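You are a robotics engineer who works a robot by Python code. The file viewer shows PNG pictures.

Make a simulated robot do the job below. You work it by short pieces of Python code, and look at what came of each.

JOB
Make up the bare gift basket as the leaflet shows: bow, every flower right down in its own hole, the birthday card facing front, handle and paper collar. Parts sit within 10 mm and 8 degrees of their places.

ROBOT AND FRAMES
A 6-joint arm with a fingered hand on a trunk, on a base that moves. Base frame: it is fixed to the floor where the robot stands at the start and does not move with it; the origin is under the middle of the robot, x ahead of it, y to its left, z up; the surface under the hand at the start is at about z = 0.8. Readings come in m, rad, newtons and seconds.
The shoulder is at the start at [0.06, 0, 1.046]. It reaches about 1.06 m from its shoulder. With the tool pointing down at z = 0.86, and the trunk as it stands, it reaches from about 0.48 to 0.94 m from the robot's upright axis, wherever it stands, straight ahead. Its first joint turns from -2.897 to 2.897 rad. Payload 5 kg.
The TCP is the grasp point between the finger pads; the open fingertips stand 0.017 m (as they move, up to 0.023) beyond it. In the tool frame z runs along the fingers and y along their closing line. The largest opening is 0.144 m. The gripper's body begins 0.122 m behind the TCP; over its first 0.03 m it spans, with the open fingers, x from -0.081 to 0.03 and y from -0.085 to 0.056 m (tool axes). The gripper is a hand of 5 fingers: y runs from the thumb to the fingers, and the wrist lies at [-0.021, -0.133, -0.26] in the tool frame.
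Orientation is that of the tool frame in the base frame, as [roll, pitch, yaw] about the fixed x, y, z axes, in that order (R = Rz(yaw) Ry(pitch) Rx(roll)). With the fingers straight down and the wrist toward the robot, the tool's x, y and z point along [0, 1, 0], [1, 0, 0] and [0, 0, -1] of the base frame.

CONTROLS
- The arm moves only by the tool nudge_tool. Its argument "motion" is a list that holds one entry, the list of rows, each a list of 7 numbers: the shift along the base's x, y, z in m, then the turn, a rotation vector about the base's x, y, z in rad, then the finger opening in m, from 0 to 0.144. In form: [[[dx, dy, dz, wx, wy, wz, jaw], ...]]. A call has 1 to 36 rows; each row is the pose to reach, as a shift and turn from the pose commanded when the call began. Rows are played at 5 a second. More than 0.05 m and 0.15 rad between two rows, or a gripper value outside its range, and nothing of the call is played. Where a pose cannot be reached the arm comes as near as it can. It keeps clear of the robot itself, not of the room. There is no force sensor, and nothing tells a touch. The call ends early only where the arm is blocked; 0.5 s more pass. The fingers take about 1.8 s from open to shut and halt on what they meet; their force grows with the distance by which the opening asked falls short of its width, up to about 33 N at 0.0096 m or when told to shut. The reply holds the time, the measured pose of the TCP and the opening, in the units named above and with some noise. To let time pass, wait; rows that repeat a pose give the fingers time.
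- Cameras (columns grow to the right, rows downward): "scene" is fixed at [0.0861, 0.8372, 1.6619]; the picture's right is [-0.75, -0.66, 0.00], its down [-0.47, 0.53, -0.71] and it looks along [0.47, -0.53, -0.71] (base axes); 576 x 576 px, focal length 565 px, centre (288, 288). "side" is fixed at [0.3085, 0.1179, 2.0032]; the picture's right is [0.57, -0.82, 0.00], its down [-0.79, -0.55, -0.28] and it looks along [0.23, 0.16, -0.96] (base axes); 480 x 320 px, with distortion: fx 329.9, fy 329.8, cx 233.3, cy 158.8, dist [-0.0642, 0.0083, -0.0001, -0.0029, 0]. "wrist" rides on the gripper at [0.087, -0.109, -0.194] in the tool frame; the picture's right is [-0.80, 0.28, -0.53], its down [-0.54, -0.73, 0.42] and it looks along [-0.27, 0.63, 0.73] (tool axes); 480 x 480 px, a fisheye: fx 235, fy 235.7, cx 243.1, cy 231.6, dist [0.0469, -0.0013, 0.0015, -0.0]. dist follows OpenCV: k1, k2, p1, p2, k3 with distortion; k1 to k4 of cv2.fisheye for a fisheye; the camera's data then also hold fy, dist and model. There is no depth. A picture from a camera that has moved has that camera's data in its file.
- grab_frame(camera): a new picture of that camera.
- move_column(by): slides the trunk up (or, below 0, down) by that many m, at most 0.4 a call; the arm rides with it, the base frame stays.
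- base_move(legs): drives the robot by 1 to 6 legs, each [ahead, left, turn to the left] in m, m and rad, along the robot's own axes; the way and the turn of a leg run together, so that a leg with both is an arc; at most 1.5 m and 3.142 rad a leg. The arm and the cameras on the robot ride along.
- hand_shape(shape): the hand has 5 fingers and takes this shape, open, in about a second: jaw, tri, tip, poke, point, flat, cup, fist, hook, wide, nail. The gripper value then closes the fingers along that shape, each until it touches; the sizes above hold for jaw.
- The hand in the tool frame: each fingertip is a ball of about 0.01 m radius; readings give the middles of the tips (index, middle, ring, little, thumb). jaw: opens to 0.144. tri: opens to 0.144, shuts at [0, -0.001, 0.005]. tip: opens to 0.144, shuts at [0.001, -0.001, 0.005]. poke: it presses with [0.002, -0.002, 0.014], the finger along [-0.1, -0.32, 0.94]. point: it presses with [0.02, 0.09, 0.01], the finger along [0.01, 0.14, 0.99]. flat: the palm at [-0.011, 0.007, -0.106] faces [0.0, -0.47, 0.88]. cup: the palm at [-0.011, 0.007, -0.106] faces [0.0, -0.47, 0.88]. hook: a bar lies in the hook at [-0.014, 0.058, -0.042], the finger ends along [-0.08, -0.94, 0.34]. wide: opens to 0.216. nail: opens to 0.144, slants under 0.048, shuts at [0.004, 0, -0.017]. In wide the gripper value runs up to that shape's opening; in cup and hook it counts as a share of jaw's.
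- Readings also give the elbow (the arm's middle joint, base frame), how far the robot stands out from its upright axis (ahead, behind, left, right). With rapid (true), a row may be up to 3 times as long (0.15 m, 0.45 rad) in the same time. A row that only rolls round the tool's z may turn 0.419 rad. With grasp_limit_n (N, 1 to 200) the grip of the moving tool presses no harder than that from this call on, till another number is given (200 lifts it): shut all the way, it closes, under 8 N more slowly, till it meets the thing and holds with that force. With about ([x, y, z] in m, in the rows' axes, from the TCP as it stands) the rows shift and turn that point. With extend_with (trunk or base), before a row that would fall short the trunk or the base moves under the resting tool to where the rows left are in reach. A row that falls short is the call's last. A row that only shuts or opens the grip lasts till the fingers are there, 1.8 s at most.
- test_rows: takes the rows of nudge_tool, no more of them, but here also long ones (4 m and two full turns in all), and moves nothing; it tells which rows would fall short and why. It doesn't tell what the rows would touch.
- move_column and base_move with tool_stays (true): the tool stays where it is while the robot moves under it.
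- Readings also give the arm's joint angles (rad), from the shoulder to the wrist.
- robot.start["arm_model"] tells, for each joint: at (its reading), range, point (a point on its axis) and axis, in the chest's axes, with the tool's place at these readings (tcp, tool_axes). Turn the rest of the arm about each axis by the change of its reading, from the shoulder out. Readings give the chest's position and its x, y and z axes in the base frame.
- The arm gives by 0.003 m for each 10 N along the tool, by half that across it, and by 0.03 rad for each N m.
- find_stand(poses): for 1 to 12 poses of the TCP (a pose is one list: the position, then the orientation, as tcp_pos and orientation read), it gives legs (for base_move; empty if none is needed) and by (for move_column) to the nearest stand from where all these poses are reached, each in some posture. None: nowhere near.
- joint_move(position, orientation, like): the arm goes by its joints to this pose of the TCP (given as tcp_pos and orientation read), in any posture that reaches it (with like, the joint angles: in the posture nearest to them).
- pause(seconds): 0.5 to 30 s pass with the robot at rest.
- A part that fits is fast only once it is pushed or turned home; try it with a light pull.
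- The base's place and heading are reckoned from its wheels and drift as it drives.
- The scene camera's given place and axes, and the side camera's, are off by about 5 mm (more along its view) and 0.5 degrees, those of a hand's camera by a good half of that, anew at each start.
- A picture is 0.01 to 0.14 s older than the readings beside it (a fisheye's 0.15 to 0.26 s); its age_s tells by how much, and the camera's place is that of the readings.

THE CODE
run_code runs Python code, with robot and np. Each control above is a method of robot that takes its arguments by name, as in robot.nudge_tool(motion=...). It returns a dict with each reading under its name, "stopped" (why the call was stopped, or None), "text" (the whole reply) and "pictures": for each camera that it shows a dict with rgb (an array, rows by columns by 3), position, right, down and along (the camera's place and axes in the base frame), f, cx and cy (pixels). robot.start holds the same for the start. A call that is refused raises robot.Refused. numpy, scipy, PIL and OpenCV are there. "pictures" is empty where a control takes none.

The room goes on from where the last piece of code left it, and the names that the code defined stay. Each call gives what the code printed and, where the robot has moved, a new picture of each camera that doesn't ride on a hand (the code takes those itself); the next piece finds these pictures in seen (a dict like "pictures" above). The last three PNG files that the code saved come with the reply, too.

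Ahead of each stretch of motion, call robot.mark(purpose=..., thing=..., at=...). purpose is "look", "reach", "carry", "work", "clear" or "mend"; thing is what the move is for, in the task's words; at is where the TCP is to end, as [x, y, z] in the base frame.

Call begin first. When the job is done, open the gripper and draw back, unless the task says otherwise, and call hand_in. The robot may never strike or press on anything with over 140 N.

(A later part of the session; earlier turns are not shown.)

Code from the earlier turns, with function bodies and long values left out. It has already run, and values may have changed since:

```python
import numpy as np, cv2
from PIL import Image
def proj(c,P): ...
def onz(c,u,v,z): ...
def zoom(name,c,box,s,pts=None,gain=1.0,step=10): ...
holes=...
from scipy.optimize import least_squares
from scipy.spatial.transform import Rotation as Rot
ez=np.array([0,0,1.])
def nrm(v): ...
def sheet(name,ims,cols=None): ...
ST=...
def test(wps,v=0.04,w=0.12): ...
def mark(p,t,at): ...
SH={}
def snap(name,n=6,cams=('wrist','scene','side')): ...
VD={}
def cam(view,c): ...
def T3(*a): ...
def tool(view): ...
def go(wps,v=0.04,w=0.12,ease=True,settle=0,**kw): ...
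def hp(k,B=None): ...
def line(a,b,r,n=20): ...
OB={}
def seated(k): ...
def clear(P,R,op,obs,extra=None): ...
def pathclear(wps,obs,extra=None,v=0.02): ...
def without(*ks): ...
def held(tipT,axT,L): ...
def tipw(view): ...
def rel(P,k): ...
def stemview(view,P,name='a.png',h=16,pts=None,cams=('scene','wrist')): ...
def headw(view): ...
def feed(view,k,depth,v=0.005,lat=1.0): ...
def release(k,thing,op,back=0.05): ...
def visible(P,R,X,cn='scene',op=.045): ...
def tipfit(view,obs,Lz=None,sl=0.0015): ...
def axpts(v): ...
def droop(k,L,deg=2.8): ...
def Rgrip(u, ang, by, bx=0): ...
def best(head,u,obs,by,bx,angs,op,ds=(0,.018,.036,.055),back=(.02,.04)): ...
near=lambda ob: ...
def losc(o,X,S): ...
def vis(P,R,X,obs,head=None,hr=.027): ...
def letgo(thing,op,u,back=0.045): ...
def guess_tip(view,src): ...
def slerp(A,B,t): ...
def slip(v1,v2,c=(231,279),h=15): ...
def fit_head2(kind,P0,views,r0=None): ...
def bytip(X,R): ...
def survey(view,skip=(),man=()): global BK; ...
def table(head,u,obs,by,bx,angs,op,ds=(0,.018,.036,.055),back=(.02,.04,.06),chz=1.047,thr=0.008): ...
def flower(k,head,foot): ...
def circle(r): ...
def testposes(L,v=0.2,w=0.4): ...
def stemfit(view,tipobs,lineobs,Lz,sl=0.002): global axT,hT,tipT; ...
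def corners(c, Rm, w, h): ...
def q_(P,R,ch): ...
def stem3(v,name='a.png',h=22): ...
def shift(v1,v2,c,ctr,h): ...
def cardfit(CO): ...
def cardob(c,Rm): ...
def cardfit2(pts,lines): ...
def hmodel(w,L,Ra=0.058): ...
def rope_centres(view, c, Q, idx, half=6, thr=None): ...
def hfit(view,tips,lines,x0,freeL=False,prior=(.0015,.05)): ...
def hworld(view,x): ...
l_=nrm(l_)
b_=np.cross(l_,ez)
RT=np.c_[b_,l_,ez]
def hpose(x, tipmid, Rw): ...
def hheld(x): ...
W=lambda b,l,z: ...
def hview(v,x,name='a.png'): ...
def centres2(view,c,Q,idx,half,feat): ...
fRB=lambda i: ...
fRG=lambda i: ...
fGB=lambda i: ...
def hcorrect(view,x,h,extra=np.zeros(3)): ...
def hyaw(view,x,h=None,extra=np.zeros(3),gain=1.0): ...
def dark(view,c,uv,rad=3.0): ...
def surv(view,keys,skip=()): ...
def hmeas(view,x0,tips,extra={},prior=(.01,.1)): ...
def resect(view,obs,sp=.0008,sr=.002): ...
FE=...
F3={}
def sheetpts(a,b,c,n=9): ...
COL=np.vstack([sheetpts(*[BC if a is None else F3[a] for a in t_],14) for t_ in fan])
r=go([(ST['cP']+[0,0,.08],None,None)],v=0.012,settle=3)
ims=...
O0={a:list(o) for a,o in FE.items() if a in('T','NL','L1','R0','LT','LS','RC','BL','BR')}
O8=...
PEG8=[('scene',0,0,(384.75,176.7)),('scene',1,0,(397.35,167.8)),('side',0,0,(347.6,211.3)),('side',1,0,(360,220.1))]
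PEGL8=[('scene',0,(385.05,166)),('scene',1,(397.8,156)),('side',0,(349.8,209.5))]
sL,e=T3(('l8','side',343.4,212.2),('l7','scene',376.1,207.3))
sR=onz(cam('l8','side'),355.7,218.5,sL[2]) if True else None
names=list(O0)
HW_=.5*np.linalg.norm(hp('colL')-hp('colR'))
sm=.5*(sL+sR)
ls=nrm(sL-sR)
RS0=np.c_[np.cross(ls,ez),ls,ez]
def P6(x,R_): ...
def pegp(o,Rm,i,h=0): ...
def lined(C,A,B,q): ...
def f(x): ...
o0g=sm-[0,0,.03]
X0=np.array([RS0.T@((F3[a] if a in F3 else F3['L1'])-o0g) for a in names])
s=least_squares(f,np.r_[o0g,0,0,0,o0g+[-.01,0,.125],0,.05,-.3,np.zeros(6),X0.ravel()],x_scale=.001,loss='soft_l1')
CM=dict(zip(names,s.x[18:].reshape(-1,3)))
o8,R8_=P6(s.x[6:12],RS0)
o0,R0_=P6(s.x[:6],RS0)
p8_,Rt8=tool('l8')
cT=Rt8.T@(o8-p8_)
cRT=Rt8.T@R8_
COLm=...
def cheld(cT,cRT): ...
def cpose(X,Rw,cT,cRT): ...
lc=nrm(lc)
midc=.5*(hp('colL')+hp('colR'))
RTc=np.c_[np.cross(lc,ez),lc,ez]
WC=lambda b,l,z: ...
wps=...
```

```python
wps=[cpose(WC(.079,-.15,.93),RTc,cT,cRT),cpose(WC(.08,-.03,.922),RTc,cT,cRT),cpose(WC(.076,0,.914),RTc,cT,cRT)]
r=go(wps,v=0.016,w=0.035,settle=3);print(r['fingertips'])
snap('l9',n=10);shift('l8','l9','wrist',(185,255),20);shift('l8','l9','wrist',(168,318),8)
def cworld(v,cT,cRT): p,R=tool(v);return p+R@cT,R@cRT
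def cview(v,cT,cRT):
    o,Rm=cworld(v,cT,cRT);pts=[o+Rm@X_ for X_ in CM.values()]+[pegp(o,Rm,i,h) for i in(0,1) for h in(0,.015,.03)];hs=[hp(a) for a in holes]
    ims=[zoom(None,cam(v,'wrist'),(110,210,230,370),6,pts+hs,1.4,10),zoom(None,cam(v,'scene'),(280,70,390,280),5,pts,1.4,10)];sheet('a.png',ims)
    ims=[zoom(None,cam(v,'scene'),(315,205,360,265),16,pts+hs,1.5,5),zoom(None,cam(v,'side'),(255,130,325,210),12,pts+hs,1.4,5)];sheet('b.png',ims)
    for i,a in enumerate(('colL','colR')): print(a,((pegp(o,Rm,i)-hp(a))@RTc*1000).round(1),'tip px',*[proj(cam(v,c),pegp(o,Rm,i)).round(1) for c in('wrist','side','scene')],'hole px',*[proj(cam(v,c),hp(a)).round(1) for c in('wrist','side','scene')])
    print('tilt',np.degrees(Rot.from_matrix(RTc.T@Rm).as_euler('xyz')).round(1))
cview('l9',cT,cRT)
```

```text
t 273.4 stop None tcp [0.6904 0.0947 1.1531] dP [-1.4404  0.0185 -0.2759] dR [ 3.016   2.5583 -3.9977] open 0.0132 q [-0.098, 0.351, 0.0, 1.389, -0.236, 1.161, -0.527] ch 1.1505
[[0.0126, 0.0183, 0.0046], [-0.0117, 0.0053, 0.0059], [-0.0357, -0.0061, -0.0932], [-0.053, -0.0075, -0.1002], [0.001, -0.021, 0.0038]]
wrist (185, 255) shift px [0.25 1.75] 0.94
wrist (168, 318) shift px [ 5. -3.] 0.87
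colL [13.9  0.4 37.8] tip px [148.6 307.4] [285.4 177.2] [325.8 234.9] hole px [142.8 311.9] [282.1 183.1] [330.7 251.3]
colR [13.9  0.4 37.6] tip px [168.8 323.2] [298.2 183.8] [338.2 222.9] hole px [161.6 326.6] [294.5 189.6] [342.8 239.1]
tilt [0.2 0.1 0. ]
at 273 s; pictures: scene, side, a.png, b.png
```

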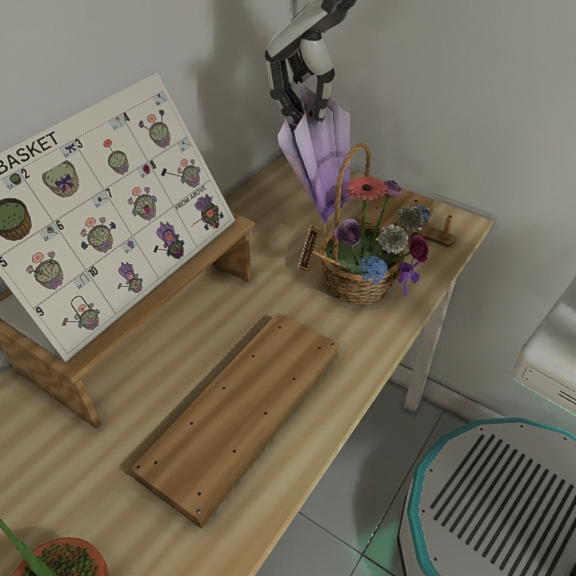

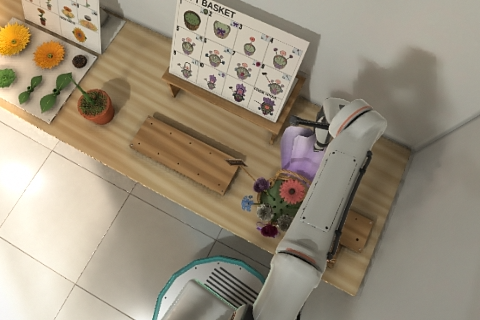

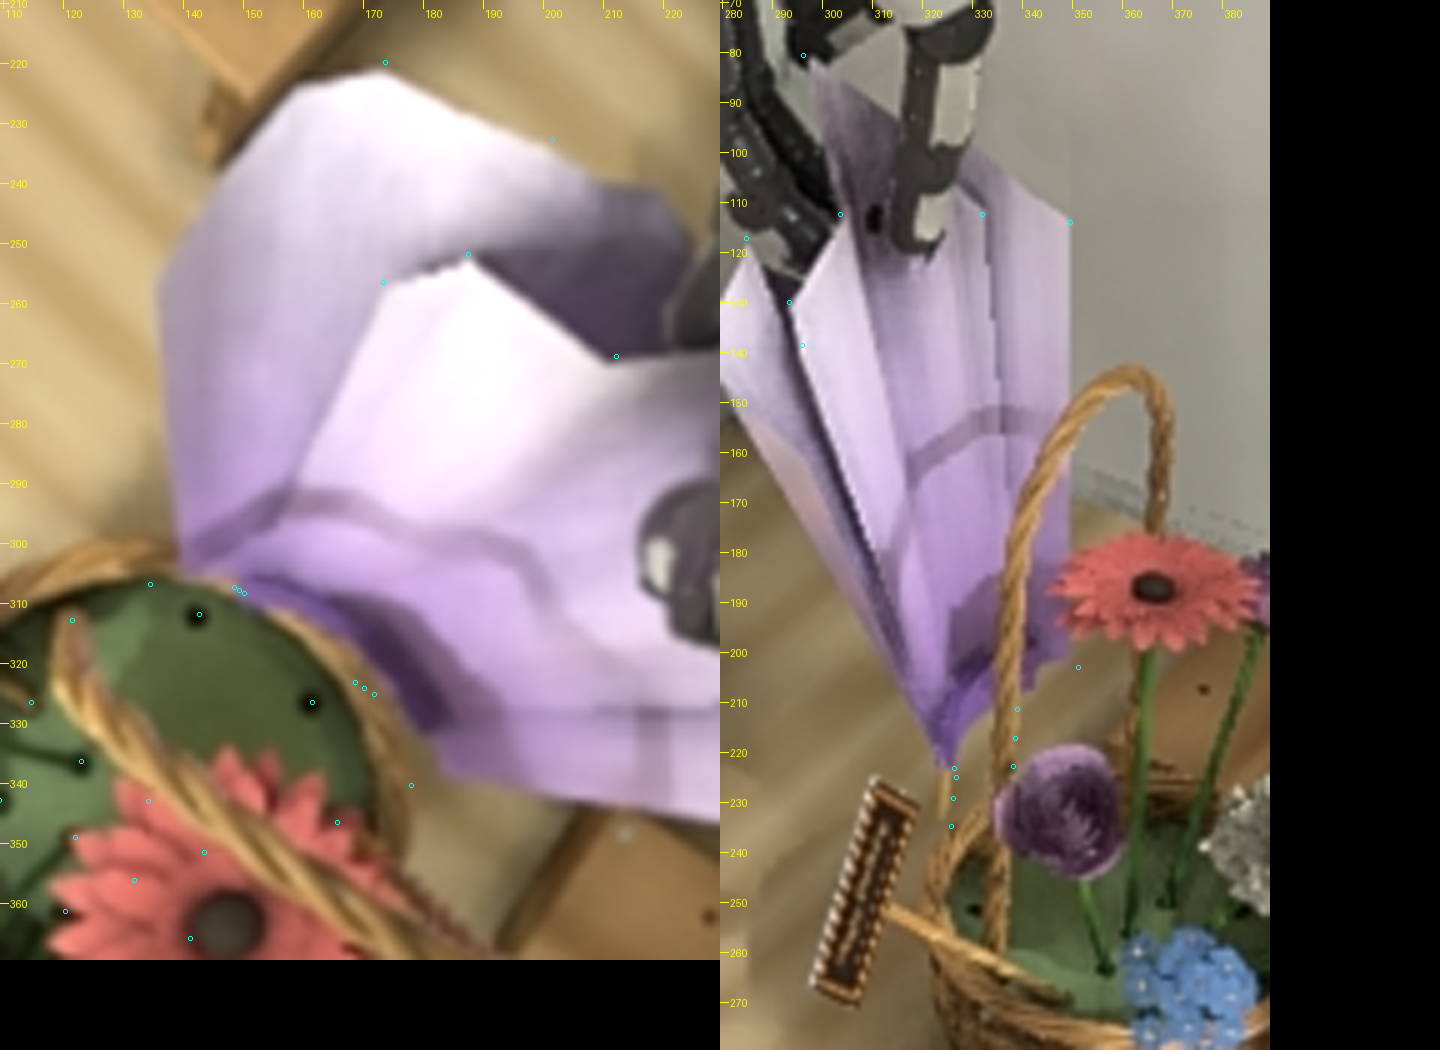

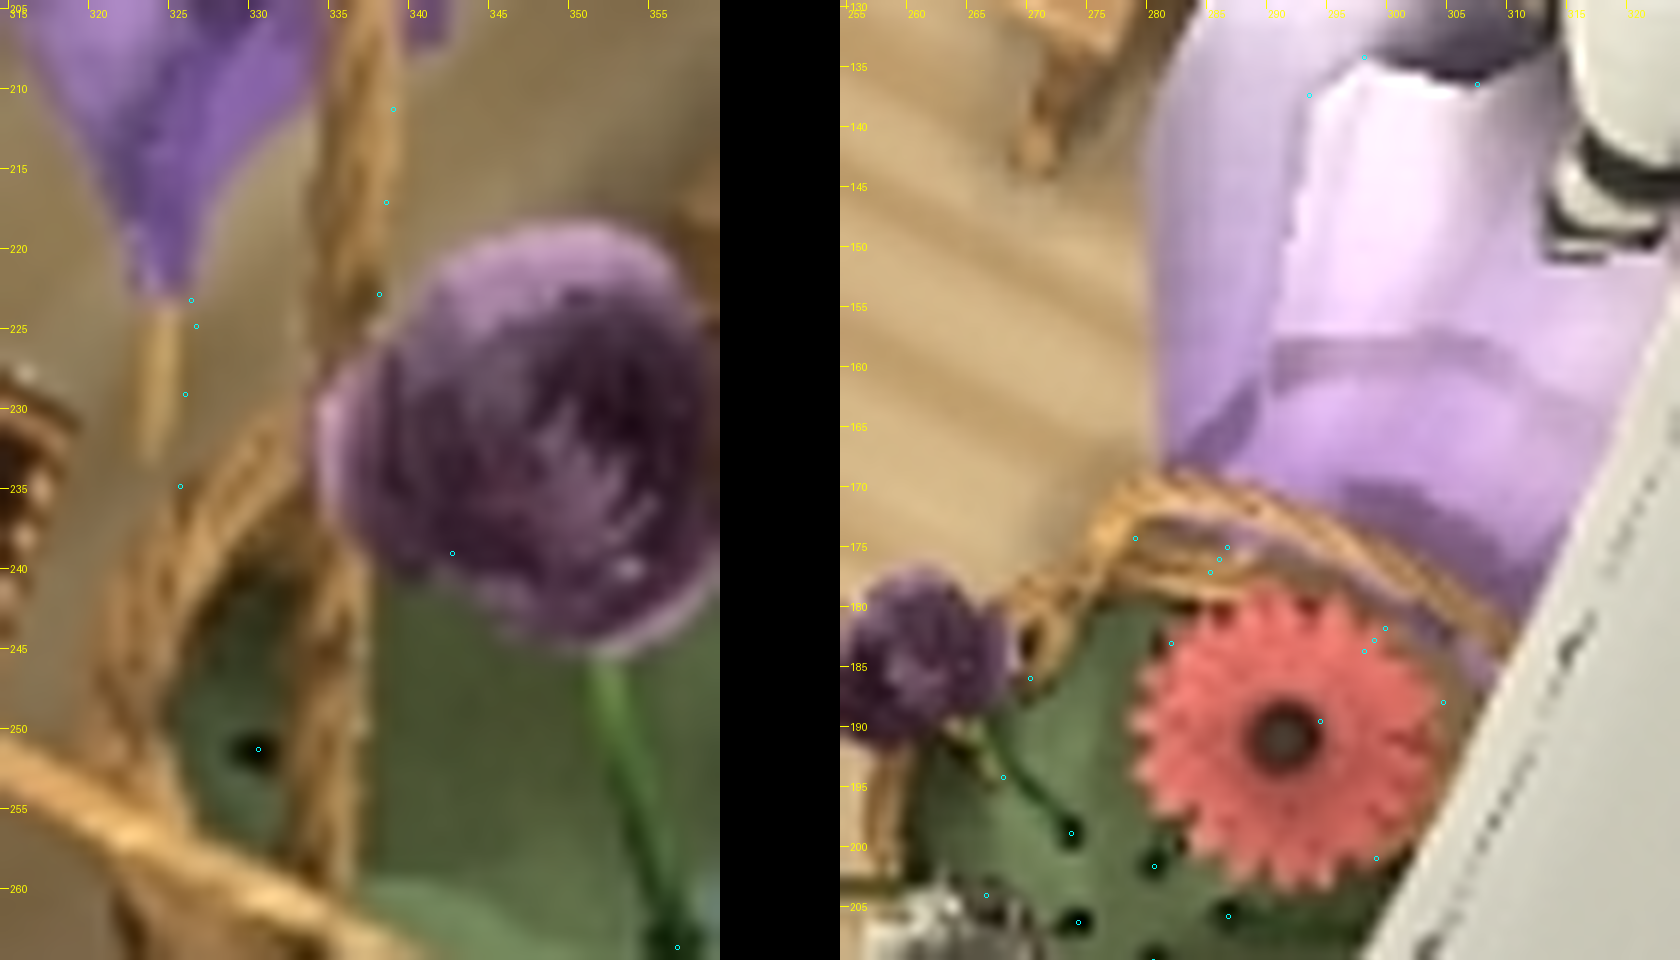

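```python
print(midc,RTc,hp('colL'),hp('colR'),list(SH.keys())[-12:],list(VD.keys())[-6:])
print(ST['P'],ST['cP'],ST['jaw'],ST['r']['opening'])
snap('l10',8)
for c in('wrist','scene','side'): Image.fromarray(np.clip(SH['l10'][c]['rgb']*1.2,0,255).astype(np.uint8)).resize((SH['l10'][c]['rgb'].shape[1]*2,SH['l10'][c]['rgb'].shape[0]*2),Image.BICUBIC).save(c+'.png')
```

```text
[0.6078 0.0884 0.8768] [[ 0.9943 -0.1065  0.    ]
 [ 0.1065  0.9943  0.    ]
 [-0.      0.      1.    ]] [0.6052 0.1123 0.8768] [0.6103 0.0644 0.8769] ['h12', 'h13', 'h14', 'l1', 'l2', 'l3', 'l4', 'l5', 'l6', 'l7', 'l8', 'l9'] ['h10', 'h11', 'h12', 'h13', 'h14', 'l8']
[0.6904 0.0947 1.1531] [0.6918 0.0947 1.1534] 0.0 0.0132
at 273 s; pictures: wrist.png, scene.png, side.png
```

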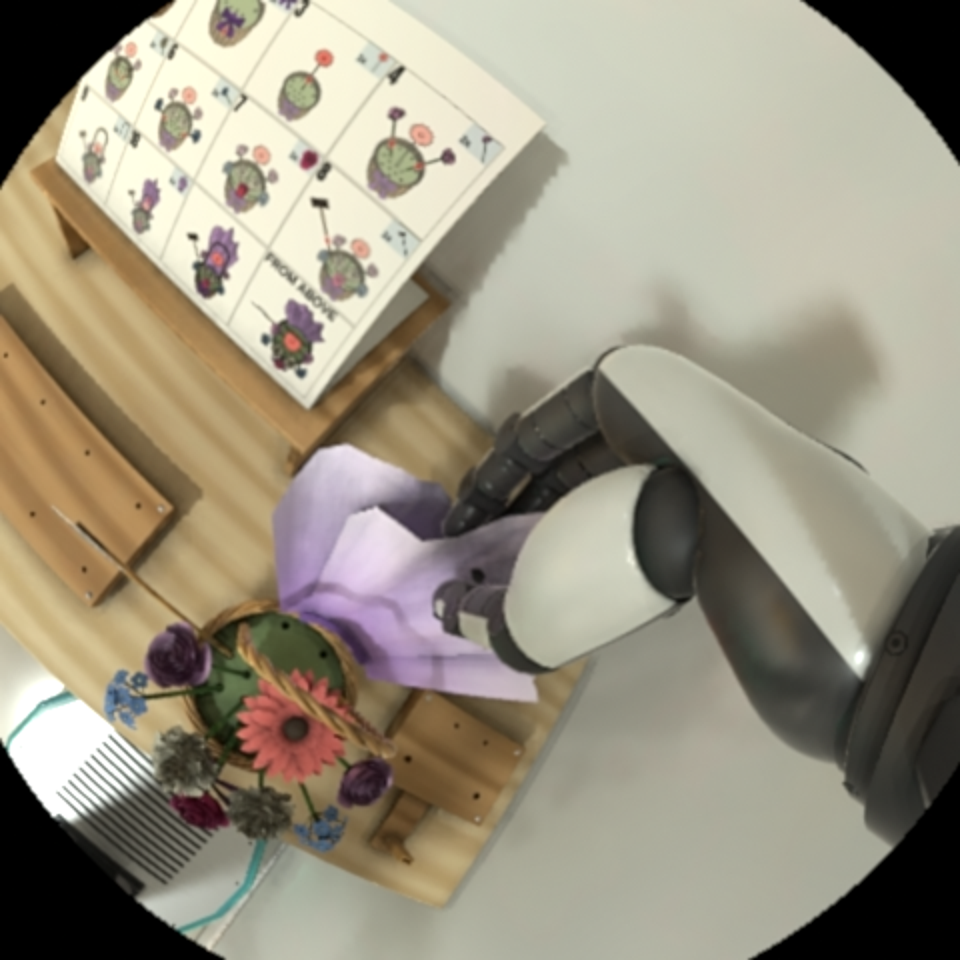

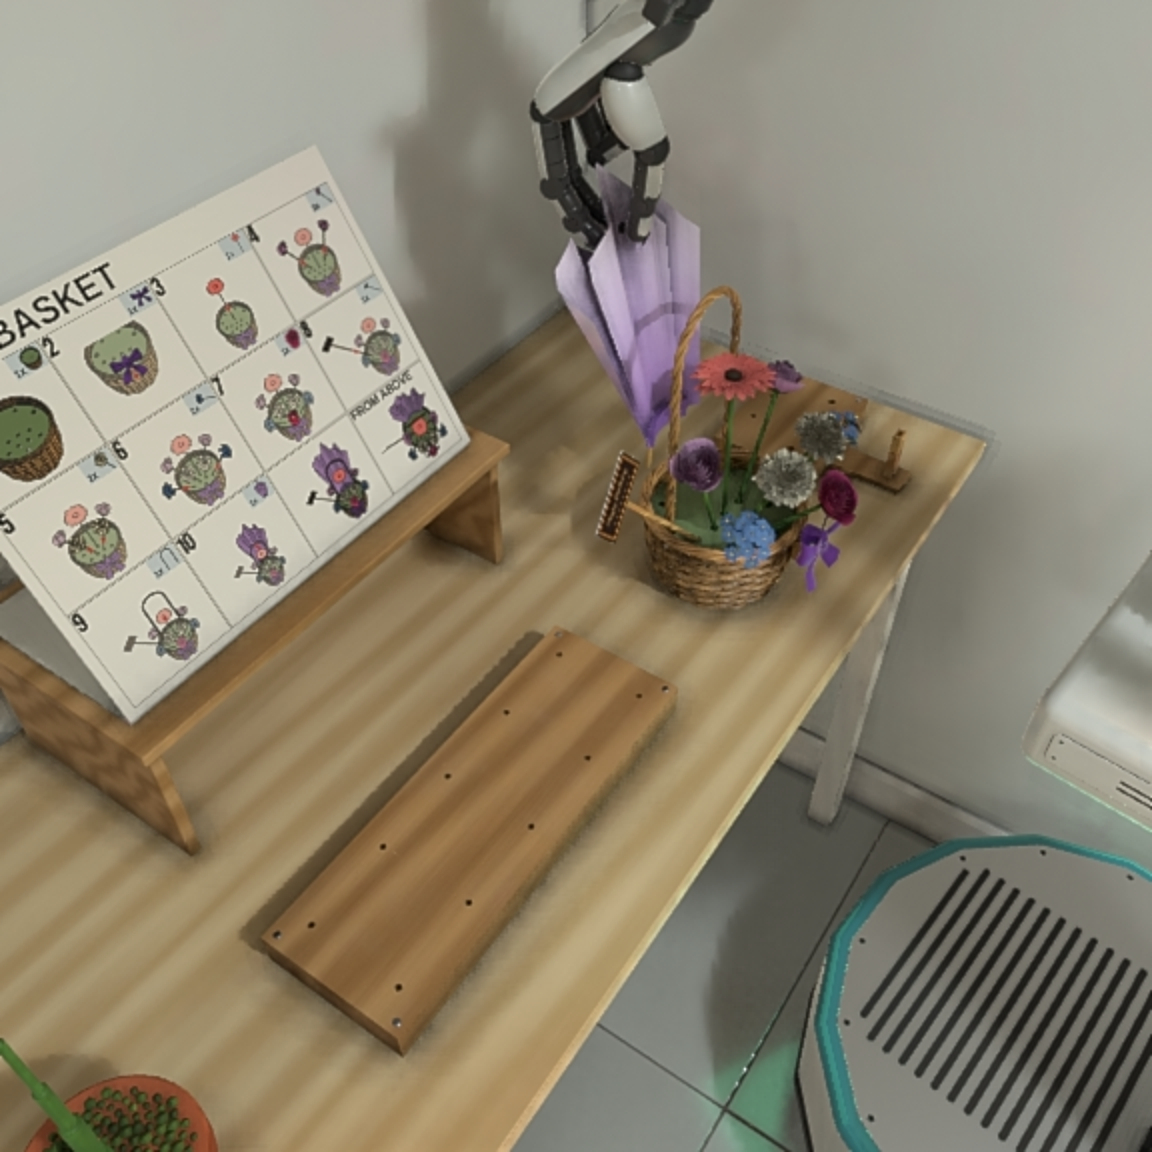

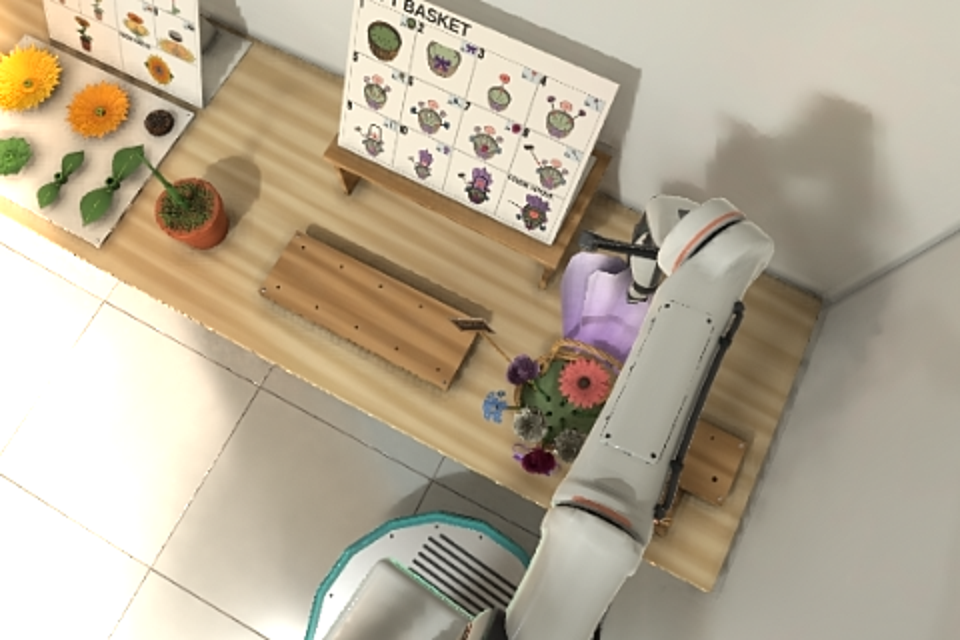

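```python
hl=dark('l10','wrist',(142.1,312.3));hr=dark('l10','wrist',(161.0,326.8));print(hl,hr)
print(holes if not isinstance(holes,dict) else list(holes))
print([ (a,proj(cam('l10','wrist'),hp(a)).round(1)) for a in holes])
resect('l10',[(hp('colL'),hl),(hp('colR'),hr)])
cview('l10',cT,cRT)
for k,X in CM.items():
    o,Rm=cworld('l10',cT,cRT);print(k,*[proj(cam('l10',c),o+Rm@X).round(1) for c in('wrist','scene','side')])
```

```text
(np.float64(142.26518580300126), np.float64(312.34046363148235)) (np.float64(161.36523955598153), np.float64(326.66103159953053))
['gerb', 'purL', 'purR', 'carL', 'carR', 'bluL', 'bluR', 'red', 'card', 'hanL', 'hanR', 'colL', 'colR']
[('gerb', array([134.2, 343.1])), ('purL', array([123.1, 336.4])), ('purR', array([143.5, 351.6])), ('carL', array([122.1, 349. ])), ('carR', array([131.8, 356.2])), ('bluL', array([109.4, 342.9])), ('bluR', array([141.2, 366. ])), ('red', array([120.4, 361.4])), ('card', array([114.8, 326.5])), ('hanL', array([121.6, 312.9])), ('hanR', array([165.7, 346.6])), ('colL', array([142.8, 311.9])), ('colR', array([161.6, 326.6]))]
VD [ 0.3 -0.2  0.2  0.5  1.   0.2] res px [ 0.15 -0.22 -0.09  0.18]
colL [14.7  0.2 37.9] tip px [148.6 307.4] [285.6 177. ] [325.5 234.7] hole px [142.4 312.1] [282.1 183.1] [330.7 251.3]
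colR [14.7  0.2 37.7] tip px [168.8 323.2] [298.4 183.6] [337.9 222.7] hole px [161.3 326.8] [294.5 189.6] [342.8 239.1]
tilt [0.1 0.1 0. ]
T [277.6 253.4] [296.   80.5] [327.1 125. ]
NL [212.2 269. ] [303.4 112.3] [307.7 136.4]
L1 [187.5 252. ] [293.3 129.8] [298.4 134.1]
R0 [257.7 324.8] [331.8 112.2] [333.6 157.2]
LT [201.6 232.7] [284.5 116.9] [301.3 125.8]
LS [173.7 220. ] [276.5 133.3] [290.6 124.6]
RC [266.6 351. ] [349.4 113.9] [342.6 170.2]
BL [134.6 307. ] [326.5 224.7] [279.3 174.2]
BR [178.1 340.4] [351.  202.7] [305.  187.8]
L0 [173.4 256.6] [295.8 138.4] [293.8 137.3]
at 273 s; pictures: a.png, b.png
```

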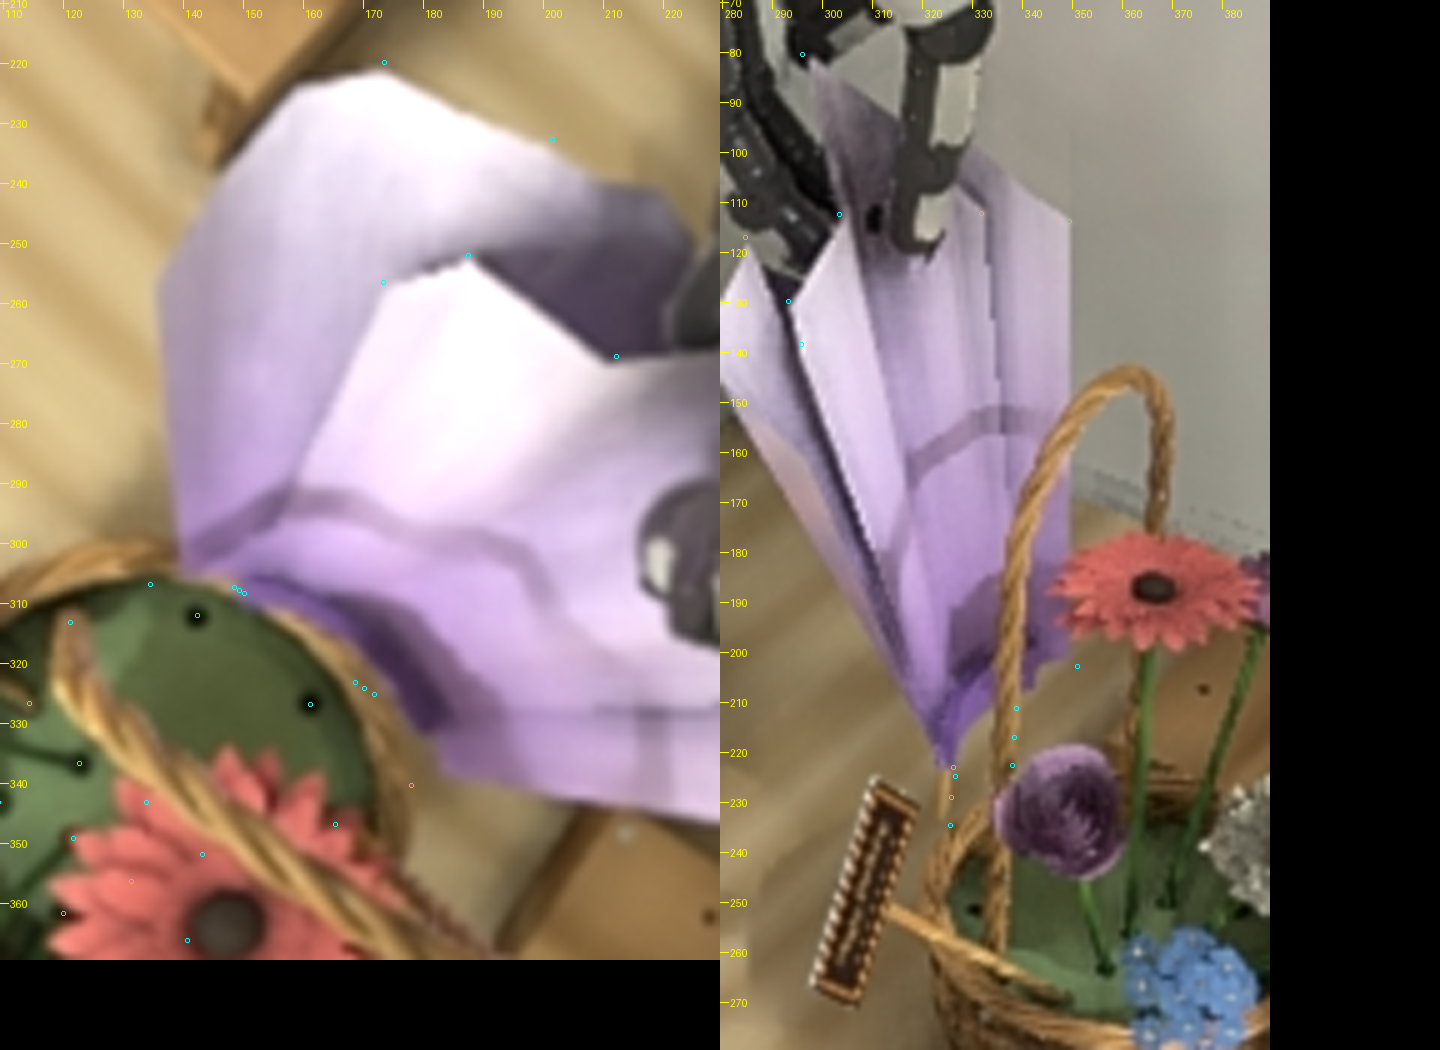

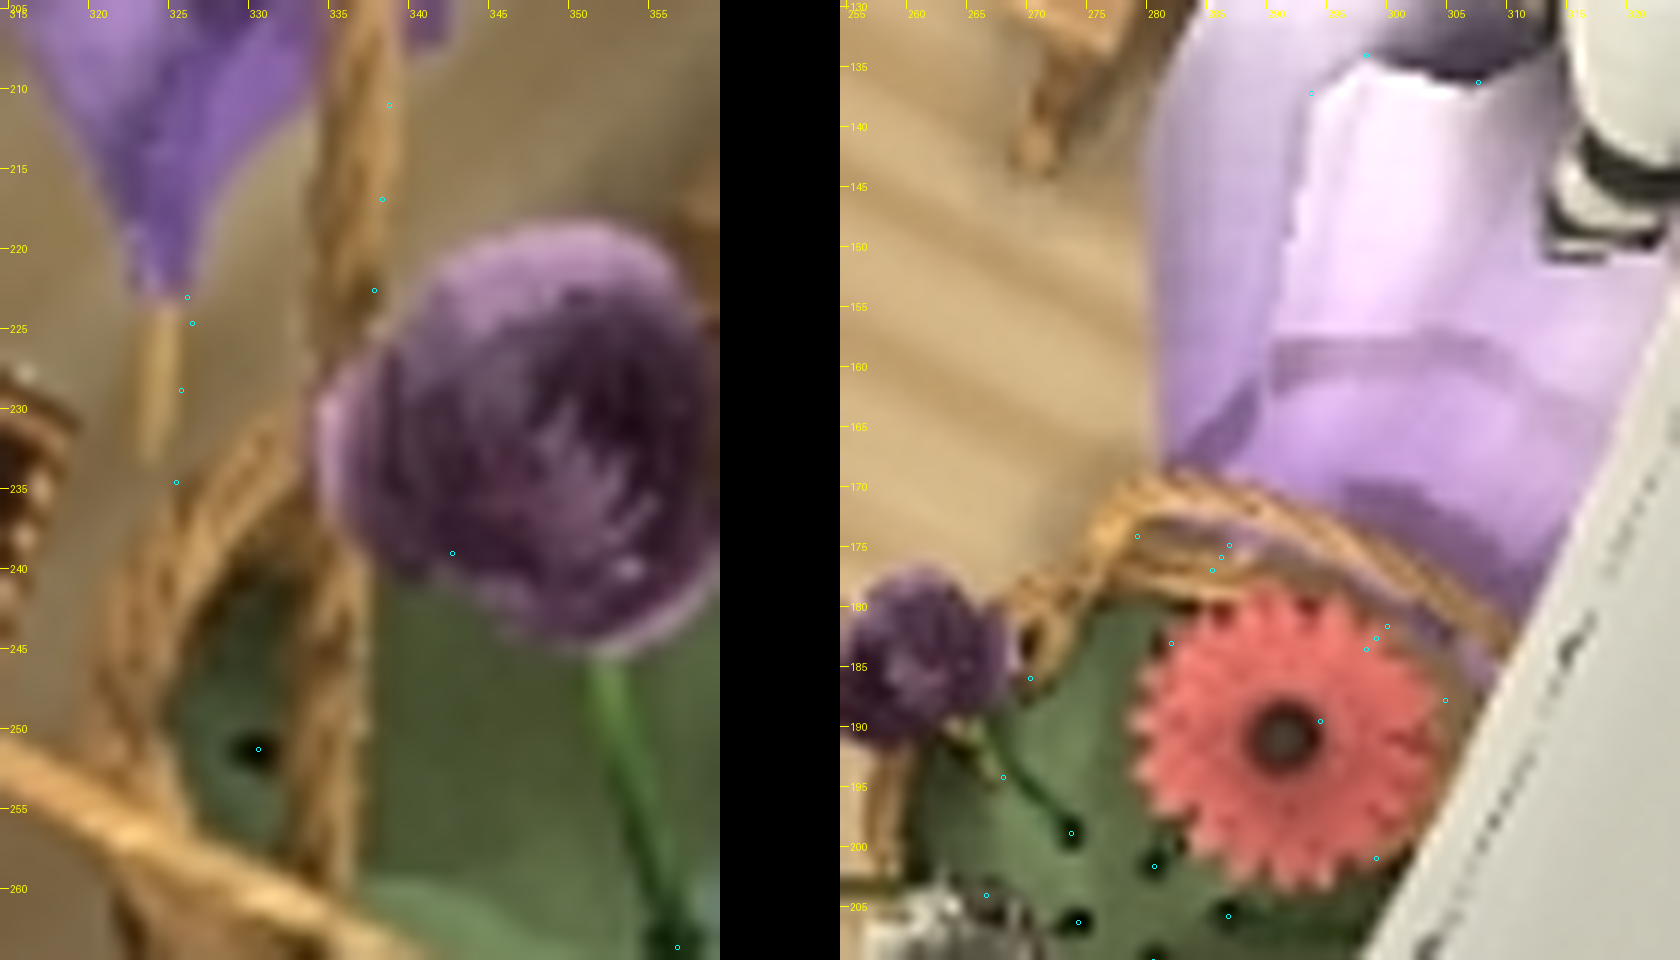

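```python
def cfit(v,obs,cT,cRT,sp=.01,sr=.1):
    o0,R0=cworld(v,cT,cRT)
    def pose(x): return o0+x[:3],Rot.from_rotvec(x[3:]).as_matrix()@R0
    def f(x):
        o,Rm=pose(x);res=[x[:3]/sp,x[3:]/sr]
        for (c,k),(q,s) in obs.items():
            X=CM[k] if k in CM else {'PL':np.array([0,HW_,0]),'PR':np.array([0,-HW_,0]),'PL3':np.array([0,HW_,.02]),'PR3':np.array([0,-HW_,.02])}[k]
            res.append((proj(cam(v,c),o+Rm@X)-np.array(q))/s)
        return np.concatenate(res)
    s=least_squares(f,np.zeros(6),x_scale=.001,loss='soft_l1',f_scale=1.5)
    o,Rm=pose(s.x);p,R=tool(v)
    J=s.jac;cov=np.linalg.inv(J.T@J);print('dx',(s.x[:3]@RTc*1000).round(1),'drot',np.degrees(s.x[3:]@RTc).round(1),'sd',(np.sqrt(np.diag(cov))[:3]*1000).round(1),np.degrees(np.sqrt(np.diag(cov))[3:]).round(1))
    r=s.fun[6:].reshape(-1,2)
    for (kk,(q,sg)),e in zip(obs.items(),r): print(kk,(e*sg).round(1),end='; ')
    print()
    return R.T@(o-p),R.T@Rm
ob10={('wrist','LS'):((173.3,221.3),.7),('wrist','L1'):((187.7,253),.5),('wrist','L0'):((174,257.5),.5),('wrist','NL'):((211,270),.7),('wrist','BL'):((139.7,305),.6),('wrist','BR'):((183.5,338.5),.6),
('scene','PL'):((323.9,233.2),.4),('scene','T'):((297.7,81.3),.6),('scene','RC'):((349.5,113.7),.5),('scene','BR'):((349,200.5),.6),('scene','L1'):((294.3,130.5),.7),('side','L1'):((298,134.4),.6),('side','NL'):((307.5,136.8),.7)}
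cT2,cRT2=cfit('l10',ob10,cT,cRT)
cview('l10',cT2,cRT2)
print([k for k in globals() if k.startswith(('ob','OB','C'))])
```

```text
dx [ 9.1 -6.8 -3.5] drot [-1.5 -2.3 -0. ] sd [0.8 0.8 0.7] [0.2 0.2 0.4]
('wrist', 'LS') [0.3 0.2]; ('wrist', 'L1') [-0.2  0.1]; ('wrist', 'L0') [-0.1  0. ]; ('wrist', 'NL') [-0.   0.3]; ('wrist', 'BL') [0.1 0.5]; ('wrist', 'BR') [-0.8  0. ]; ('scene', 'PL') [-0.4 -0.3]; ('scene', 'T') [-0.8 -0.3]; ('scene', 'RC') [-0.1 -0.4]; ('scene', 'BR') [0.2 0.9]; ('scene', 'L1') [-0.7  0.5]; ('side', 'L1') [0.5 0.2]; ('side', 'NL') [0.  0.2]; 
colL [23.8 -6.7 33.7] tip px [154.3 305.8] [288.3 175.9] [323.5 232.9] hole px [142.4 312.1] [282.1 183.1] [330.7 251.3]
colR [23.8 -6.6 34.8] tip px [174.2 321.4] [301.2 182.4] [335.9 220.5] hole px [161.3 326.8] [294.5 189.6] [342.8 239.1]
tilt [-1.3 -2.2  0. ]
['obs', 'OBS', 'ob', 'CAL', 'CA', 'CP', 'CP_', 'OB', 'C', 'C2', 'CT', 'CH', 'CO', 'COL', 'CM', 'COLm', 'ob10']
at 273 s; pictures: a.png, b.png
```

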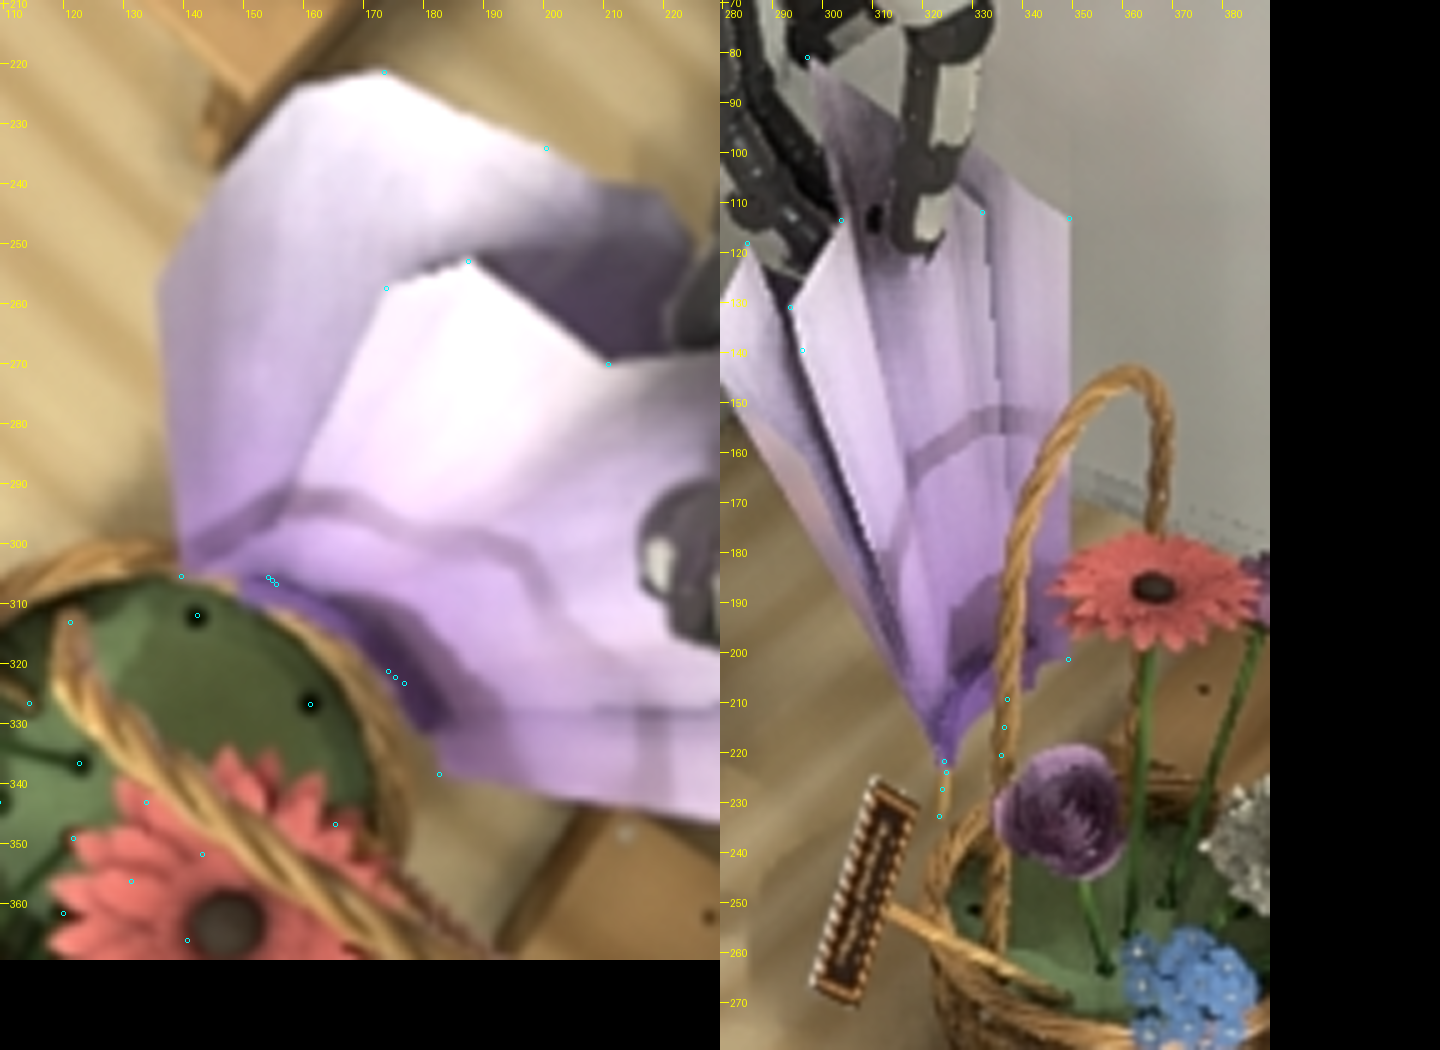

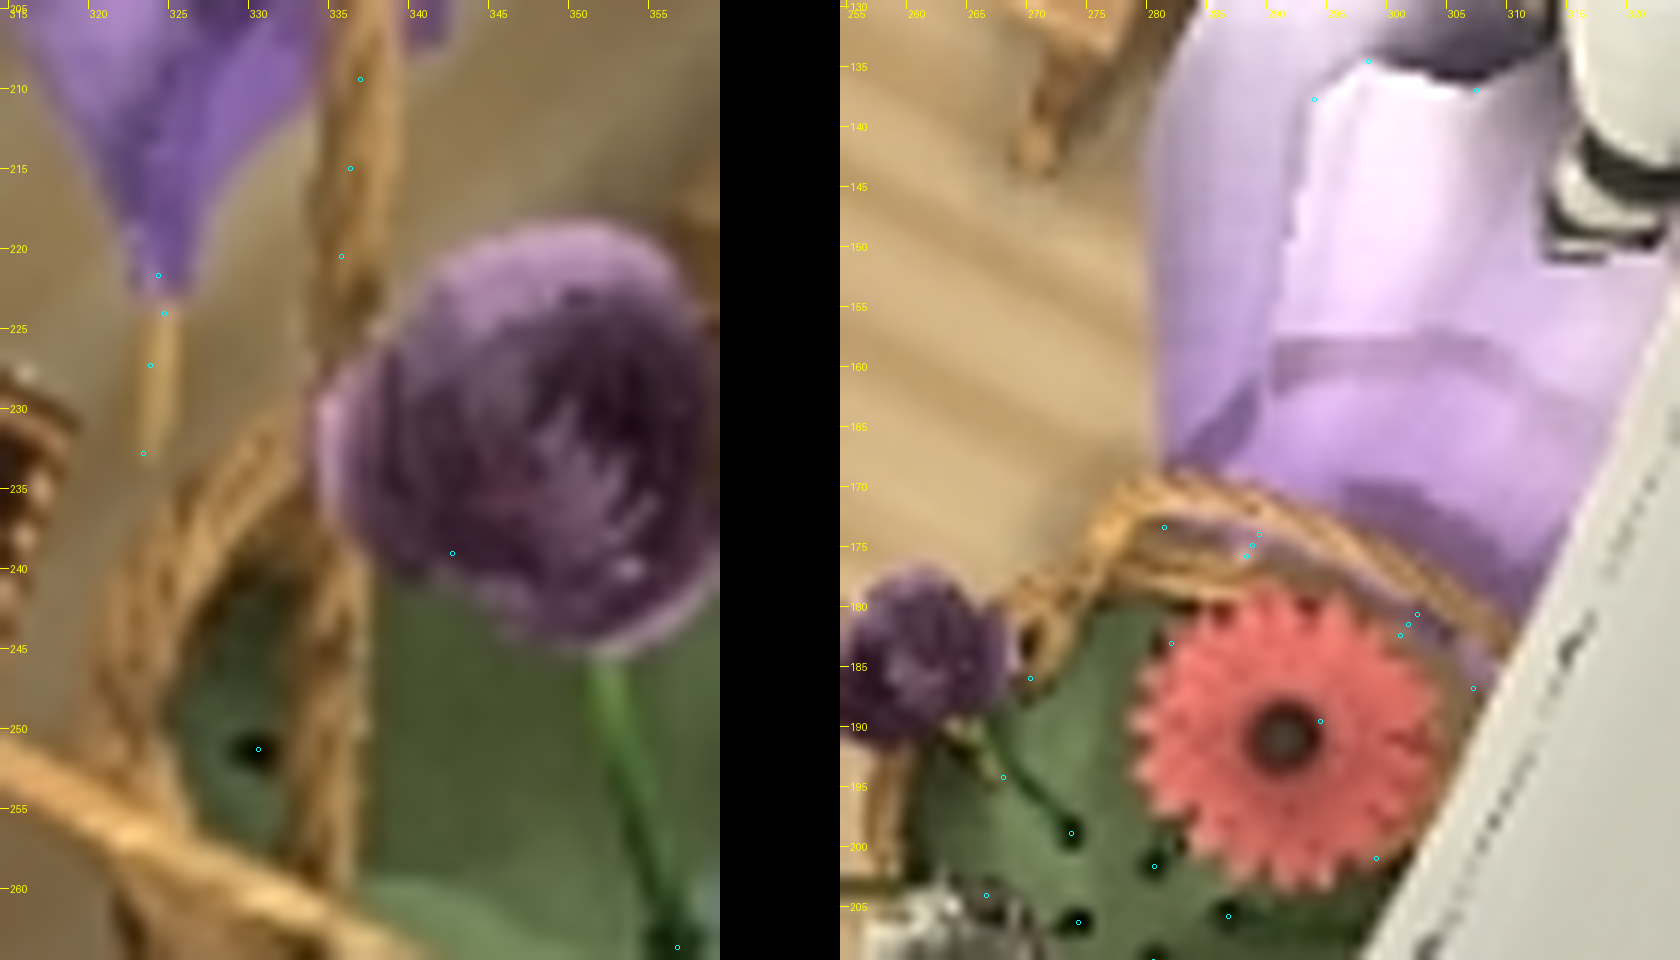

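```python
cT,cRT=cT2,cRT2
def crel(v,X,Rw):
    # commanded pose that takes the collar from its pose in view v to (X,Rw)
    o,Rm=cworld(v,cT,cRT);D=Rw@Rm.T;cP,cR=CMD[v]
    return np.array(X)+D@(cP-o),D@cR,None
CMD={'l10':(ST['cP'].copy(),ST['cR'].copy())}
w1=crel('l10',WC(.066,0,midc[2]+.030),RTc);w2=crel('l10',WC(.0605,0,midc[2]+.009),RTc)
print(w1[0],w2[0],ST['cP'])
print(list(OB))
test([w1,w2],v=.012,w=.03)
for X in (WC(.066,0,midc[2]+.030),WC(.0605,0,midc[2]+.009),WC(.060,0,midc[2]-.028)):
    pts=X+COLm[:,:3]@RTc.T
    out={}
    for k,O in OB.items():
        O=np.asarray(O)
        d=np.linalg.norm(pts[:,None]-O[None,:,:3],axis=2)-COLm[:,3][:,None]-O[None,:,3];out[k]=round(d.min()*1000,1)
    print({k:v for k,v in out.items() if v<30})
```

```text
[0.6833 0.0949 1.1466] [0.6778 0.0943 1.1256] [0.6918 0.0947 1.1534]
['rim', 'bow', 'gerb', 'purR', 'leaf', 'purL', 'carL', 'carR', 'bluR', 'bluL', 'red', 'card', 'handle']
5 every row is in reach
fingertips at the last pose, as now bent (base frame): [[0.689, 0.111, 1.118], [0.683, 0.084, 1.119], [0.704, 0.063, 1.216], [0.709, 0.047, 1.223], [0.656, 0.09, 1.127]]
{'rim': np.float64(13.3), 'handle': np.float64(9.7)}
{'rim': np.float64(6.9), 'handle': np.float64(5.3)}
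{'rim': np.float64(9.3), 'handle': np.float64(5.2)}
at 273 s; pictures: scene, side
```

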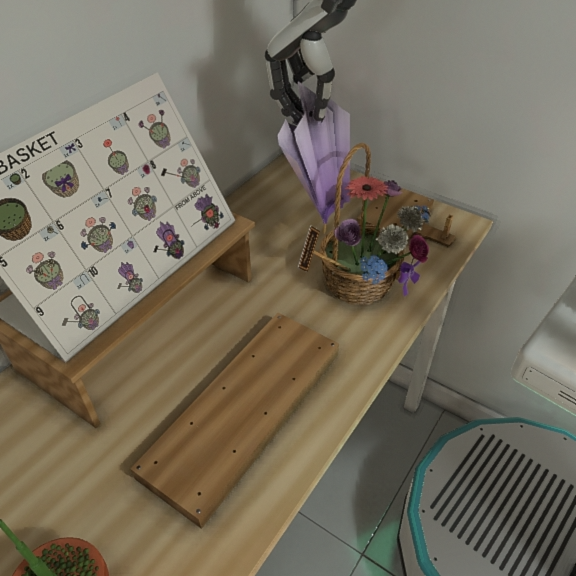

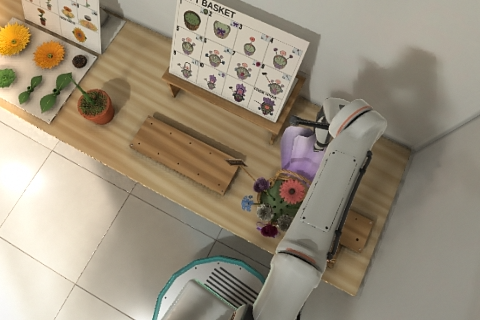

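```python
w3=crel('l10',WC(.060,0,midc[2]-.030),RTc)
print(clear(w3[0],w3[1],.013,OB),clear(w3[0],w3[1],.06,OB))
mark('carry','paper collar',w3[0])
go([w1,w2],v=.008,w=.02,settle=3)
snap('l11',8);CMD['l11']=(ST['cP'].copy(),ST['cR'].copy())
for ctr in [(174,223),(187,254),(175,258),(210,270)]: shift('l10','l11','wrist',ctr,7)
cview('l11',cT,cRT)
```

```text
(np.float64(0.04626296424279401), 'handle') (np.float64(0.02671491021224125), 'handle')
t 275.3 stop None tcp [0.6766 0.0945 1.1262] dP [-1.2121  0.2197  0.5635] dR [-0.9907  4.441  -1.0013] open 0.0132 q [-0.089, 0.353, 0.0, 1.45, -0.195, 1.133, -0.538] ch 1.1505
wrist (174, 223) shift px [0. 0.] 1.0
wrist (187, 254) shift px [0.125 0.125] 1.0
wrist (175, 258) shift px [ 0.25  -0.125] 0.99
wrist (210, 270) shift px [0. 0.] 1.0
colL [ 1.  -0.5  9.6] tip px [154.3 305.8] [282.8 182.4] [330.6 247.5] hole px [153.3 305.7] [282.1 183.1] [330.7 251.3]
colR [ 0.9 -0.5  9.6] tip px [174.2 321.4] [295.3 188.9] [342.8 235.3] hole px [172.9 321. ] [294.5 189.6] [342.8 239.1]
tilt [-0.   0.1 -0.1]
at 275 s; pictures: scene, side, a.png, b.png
```

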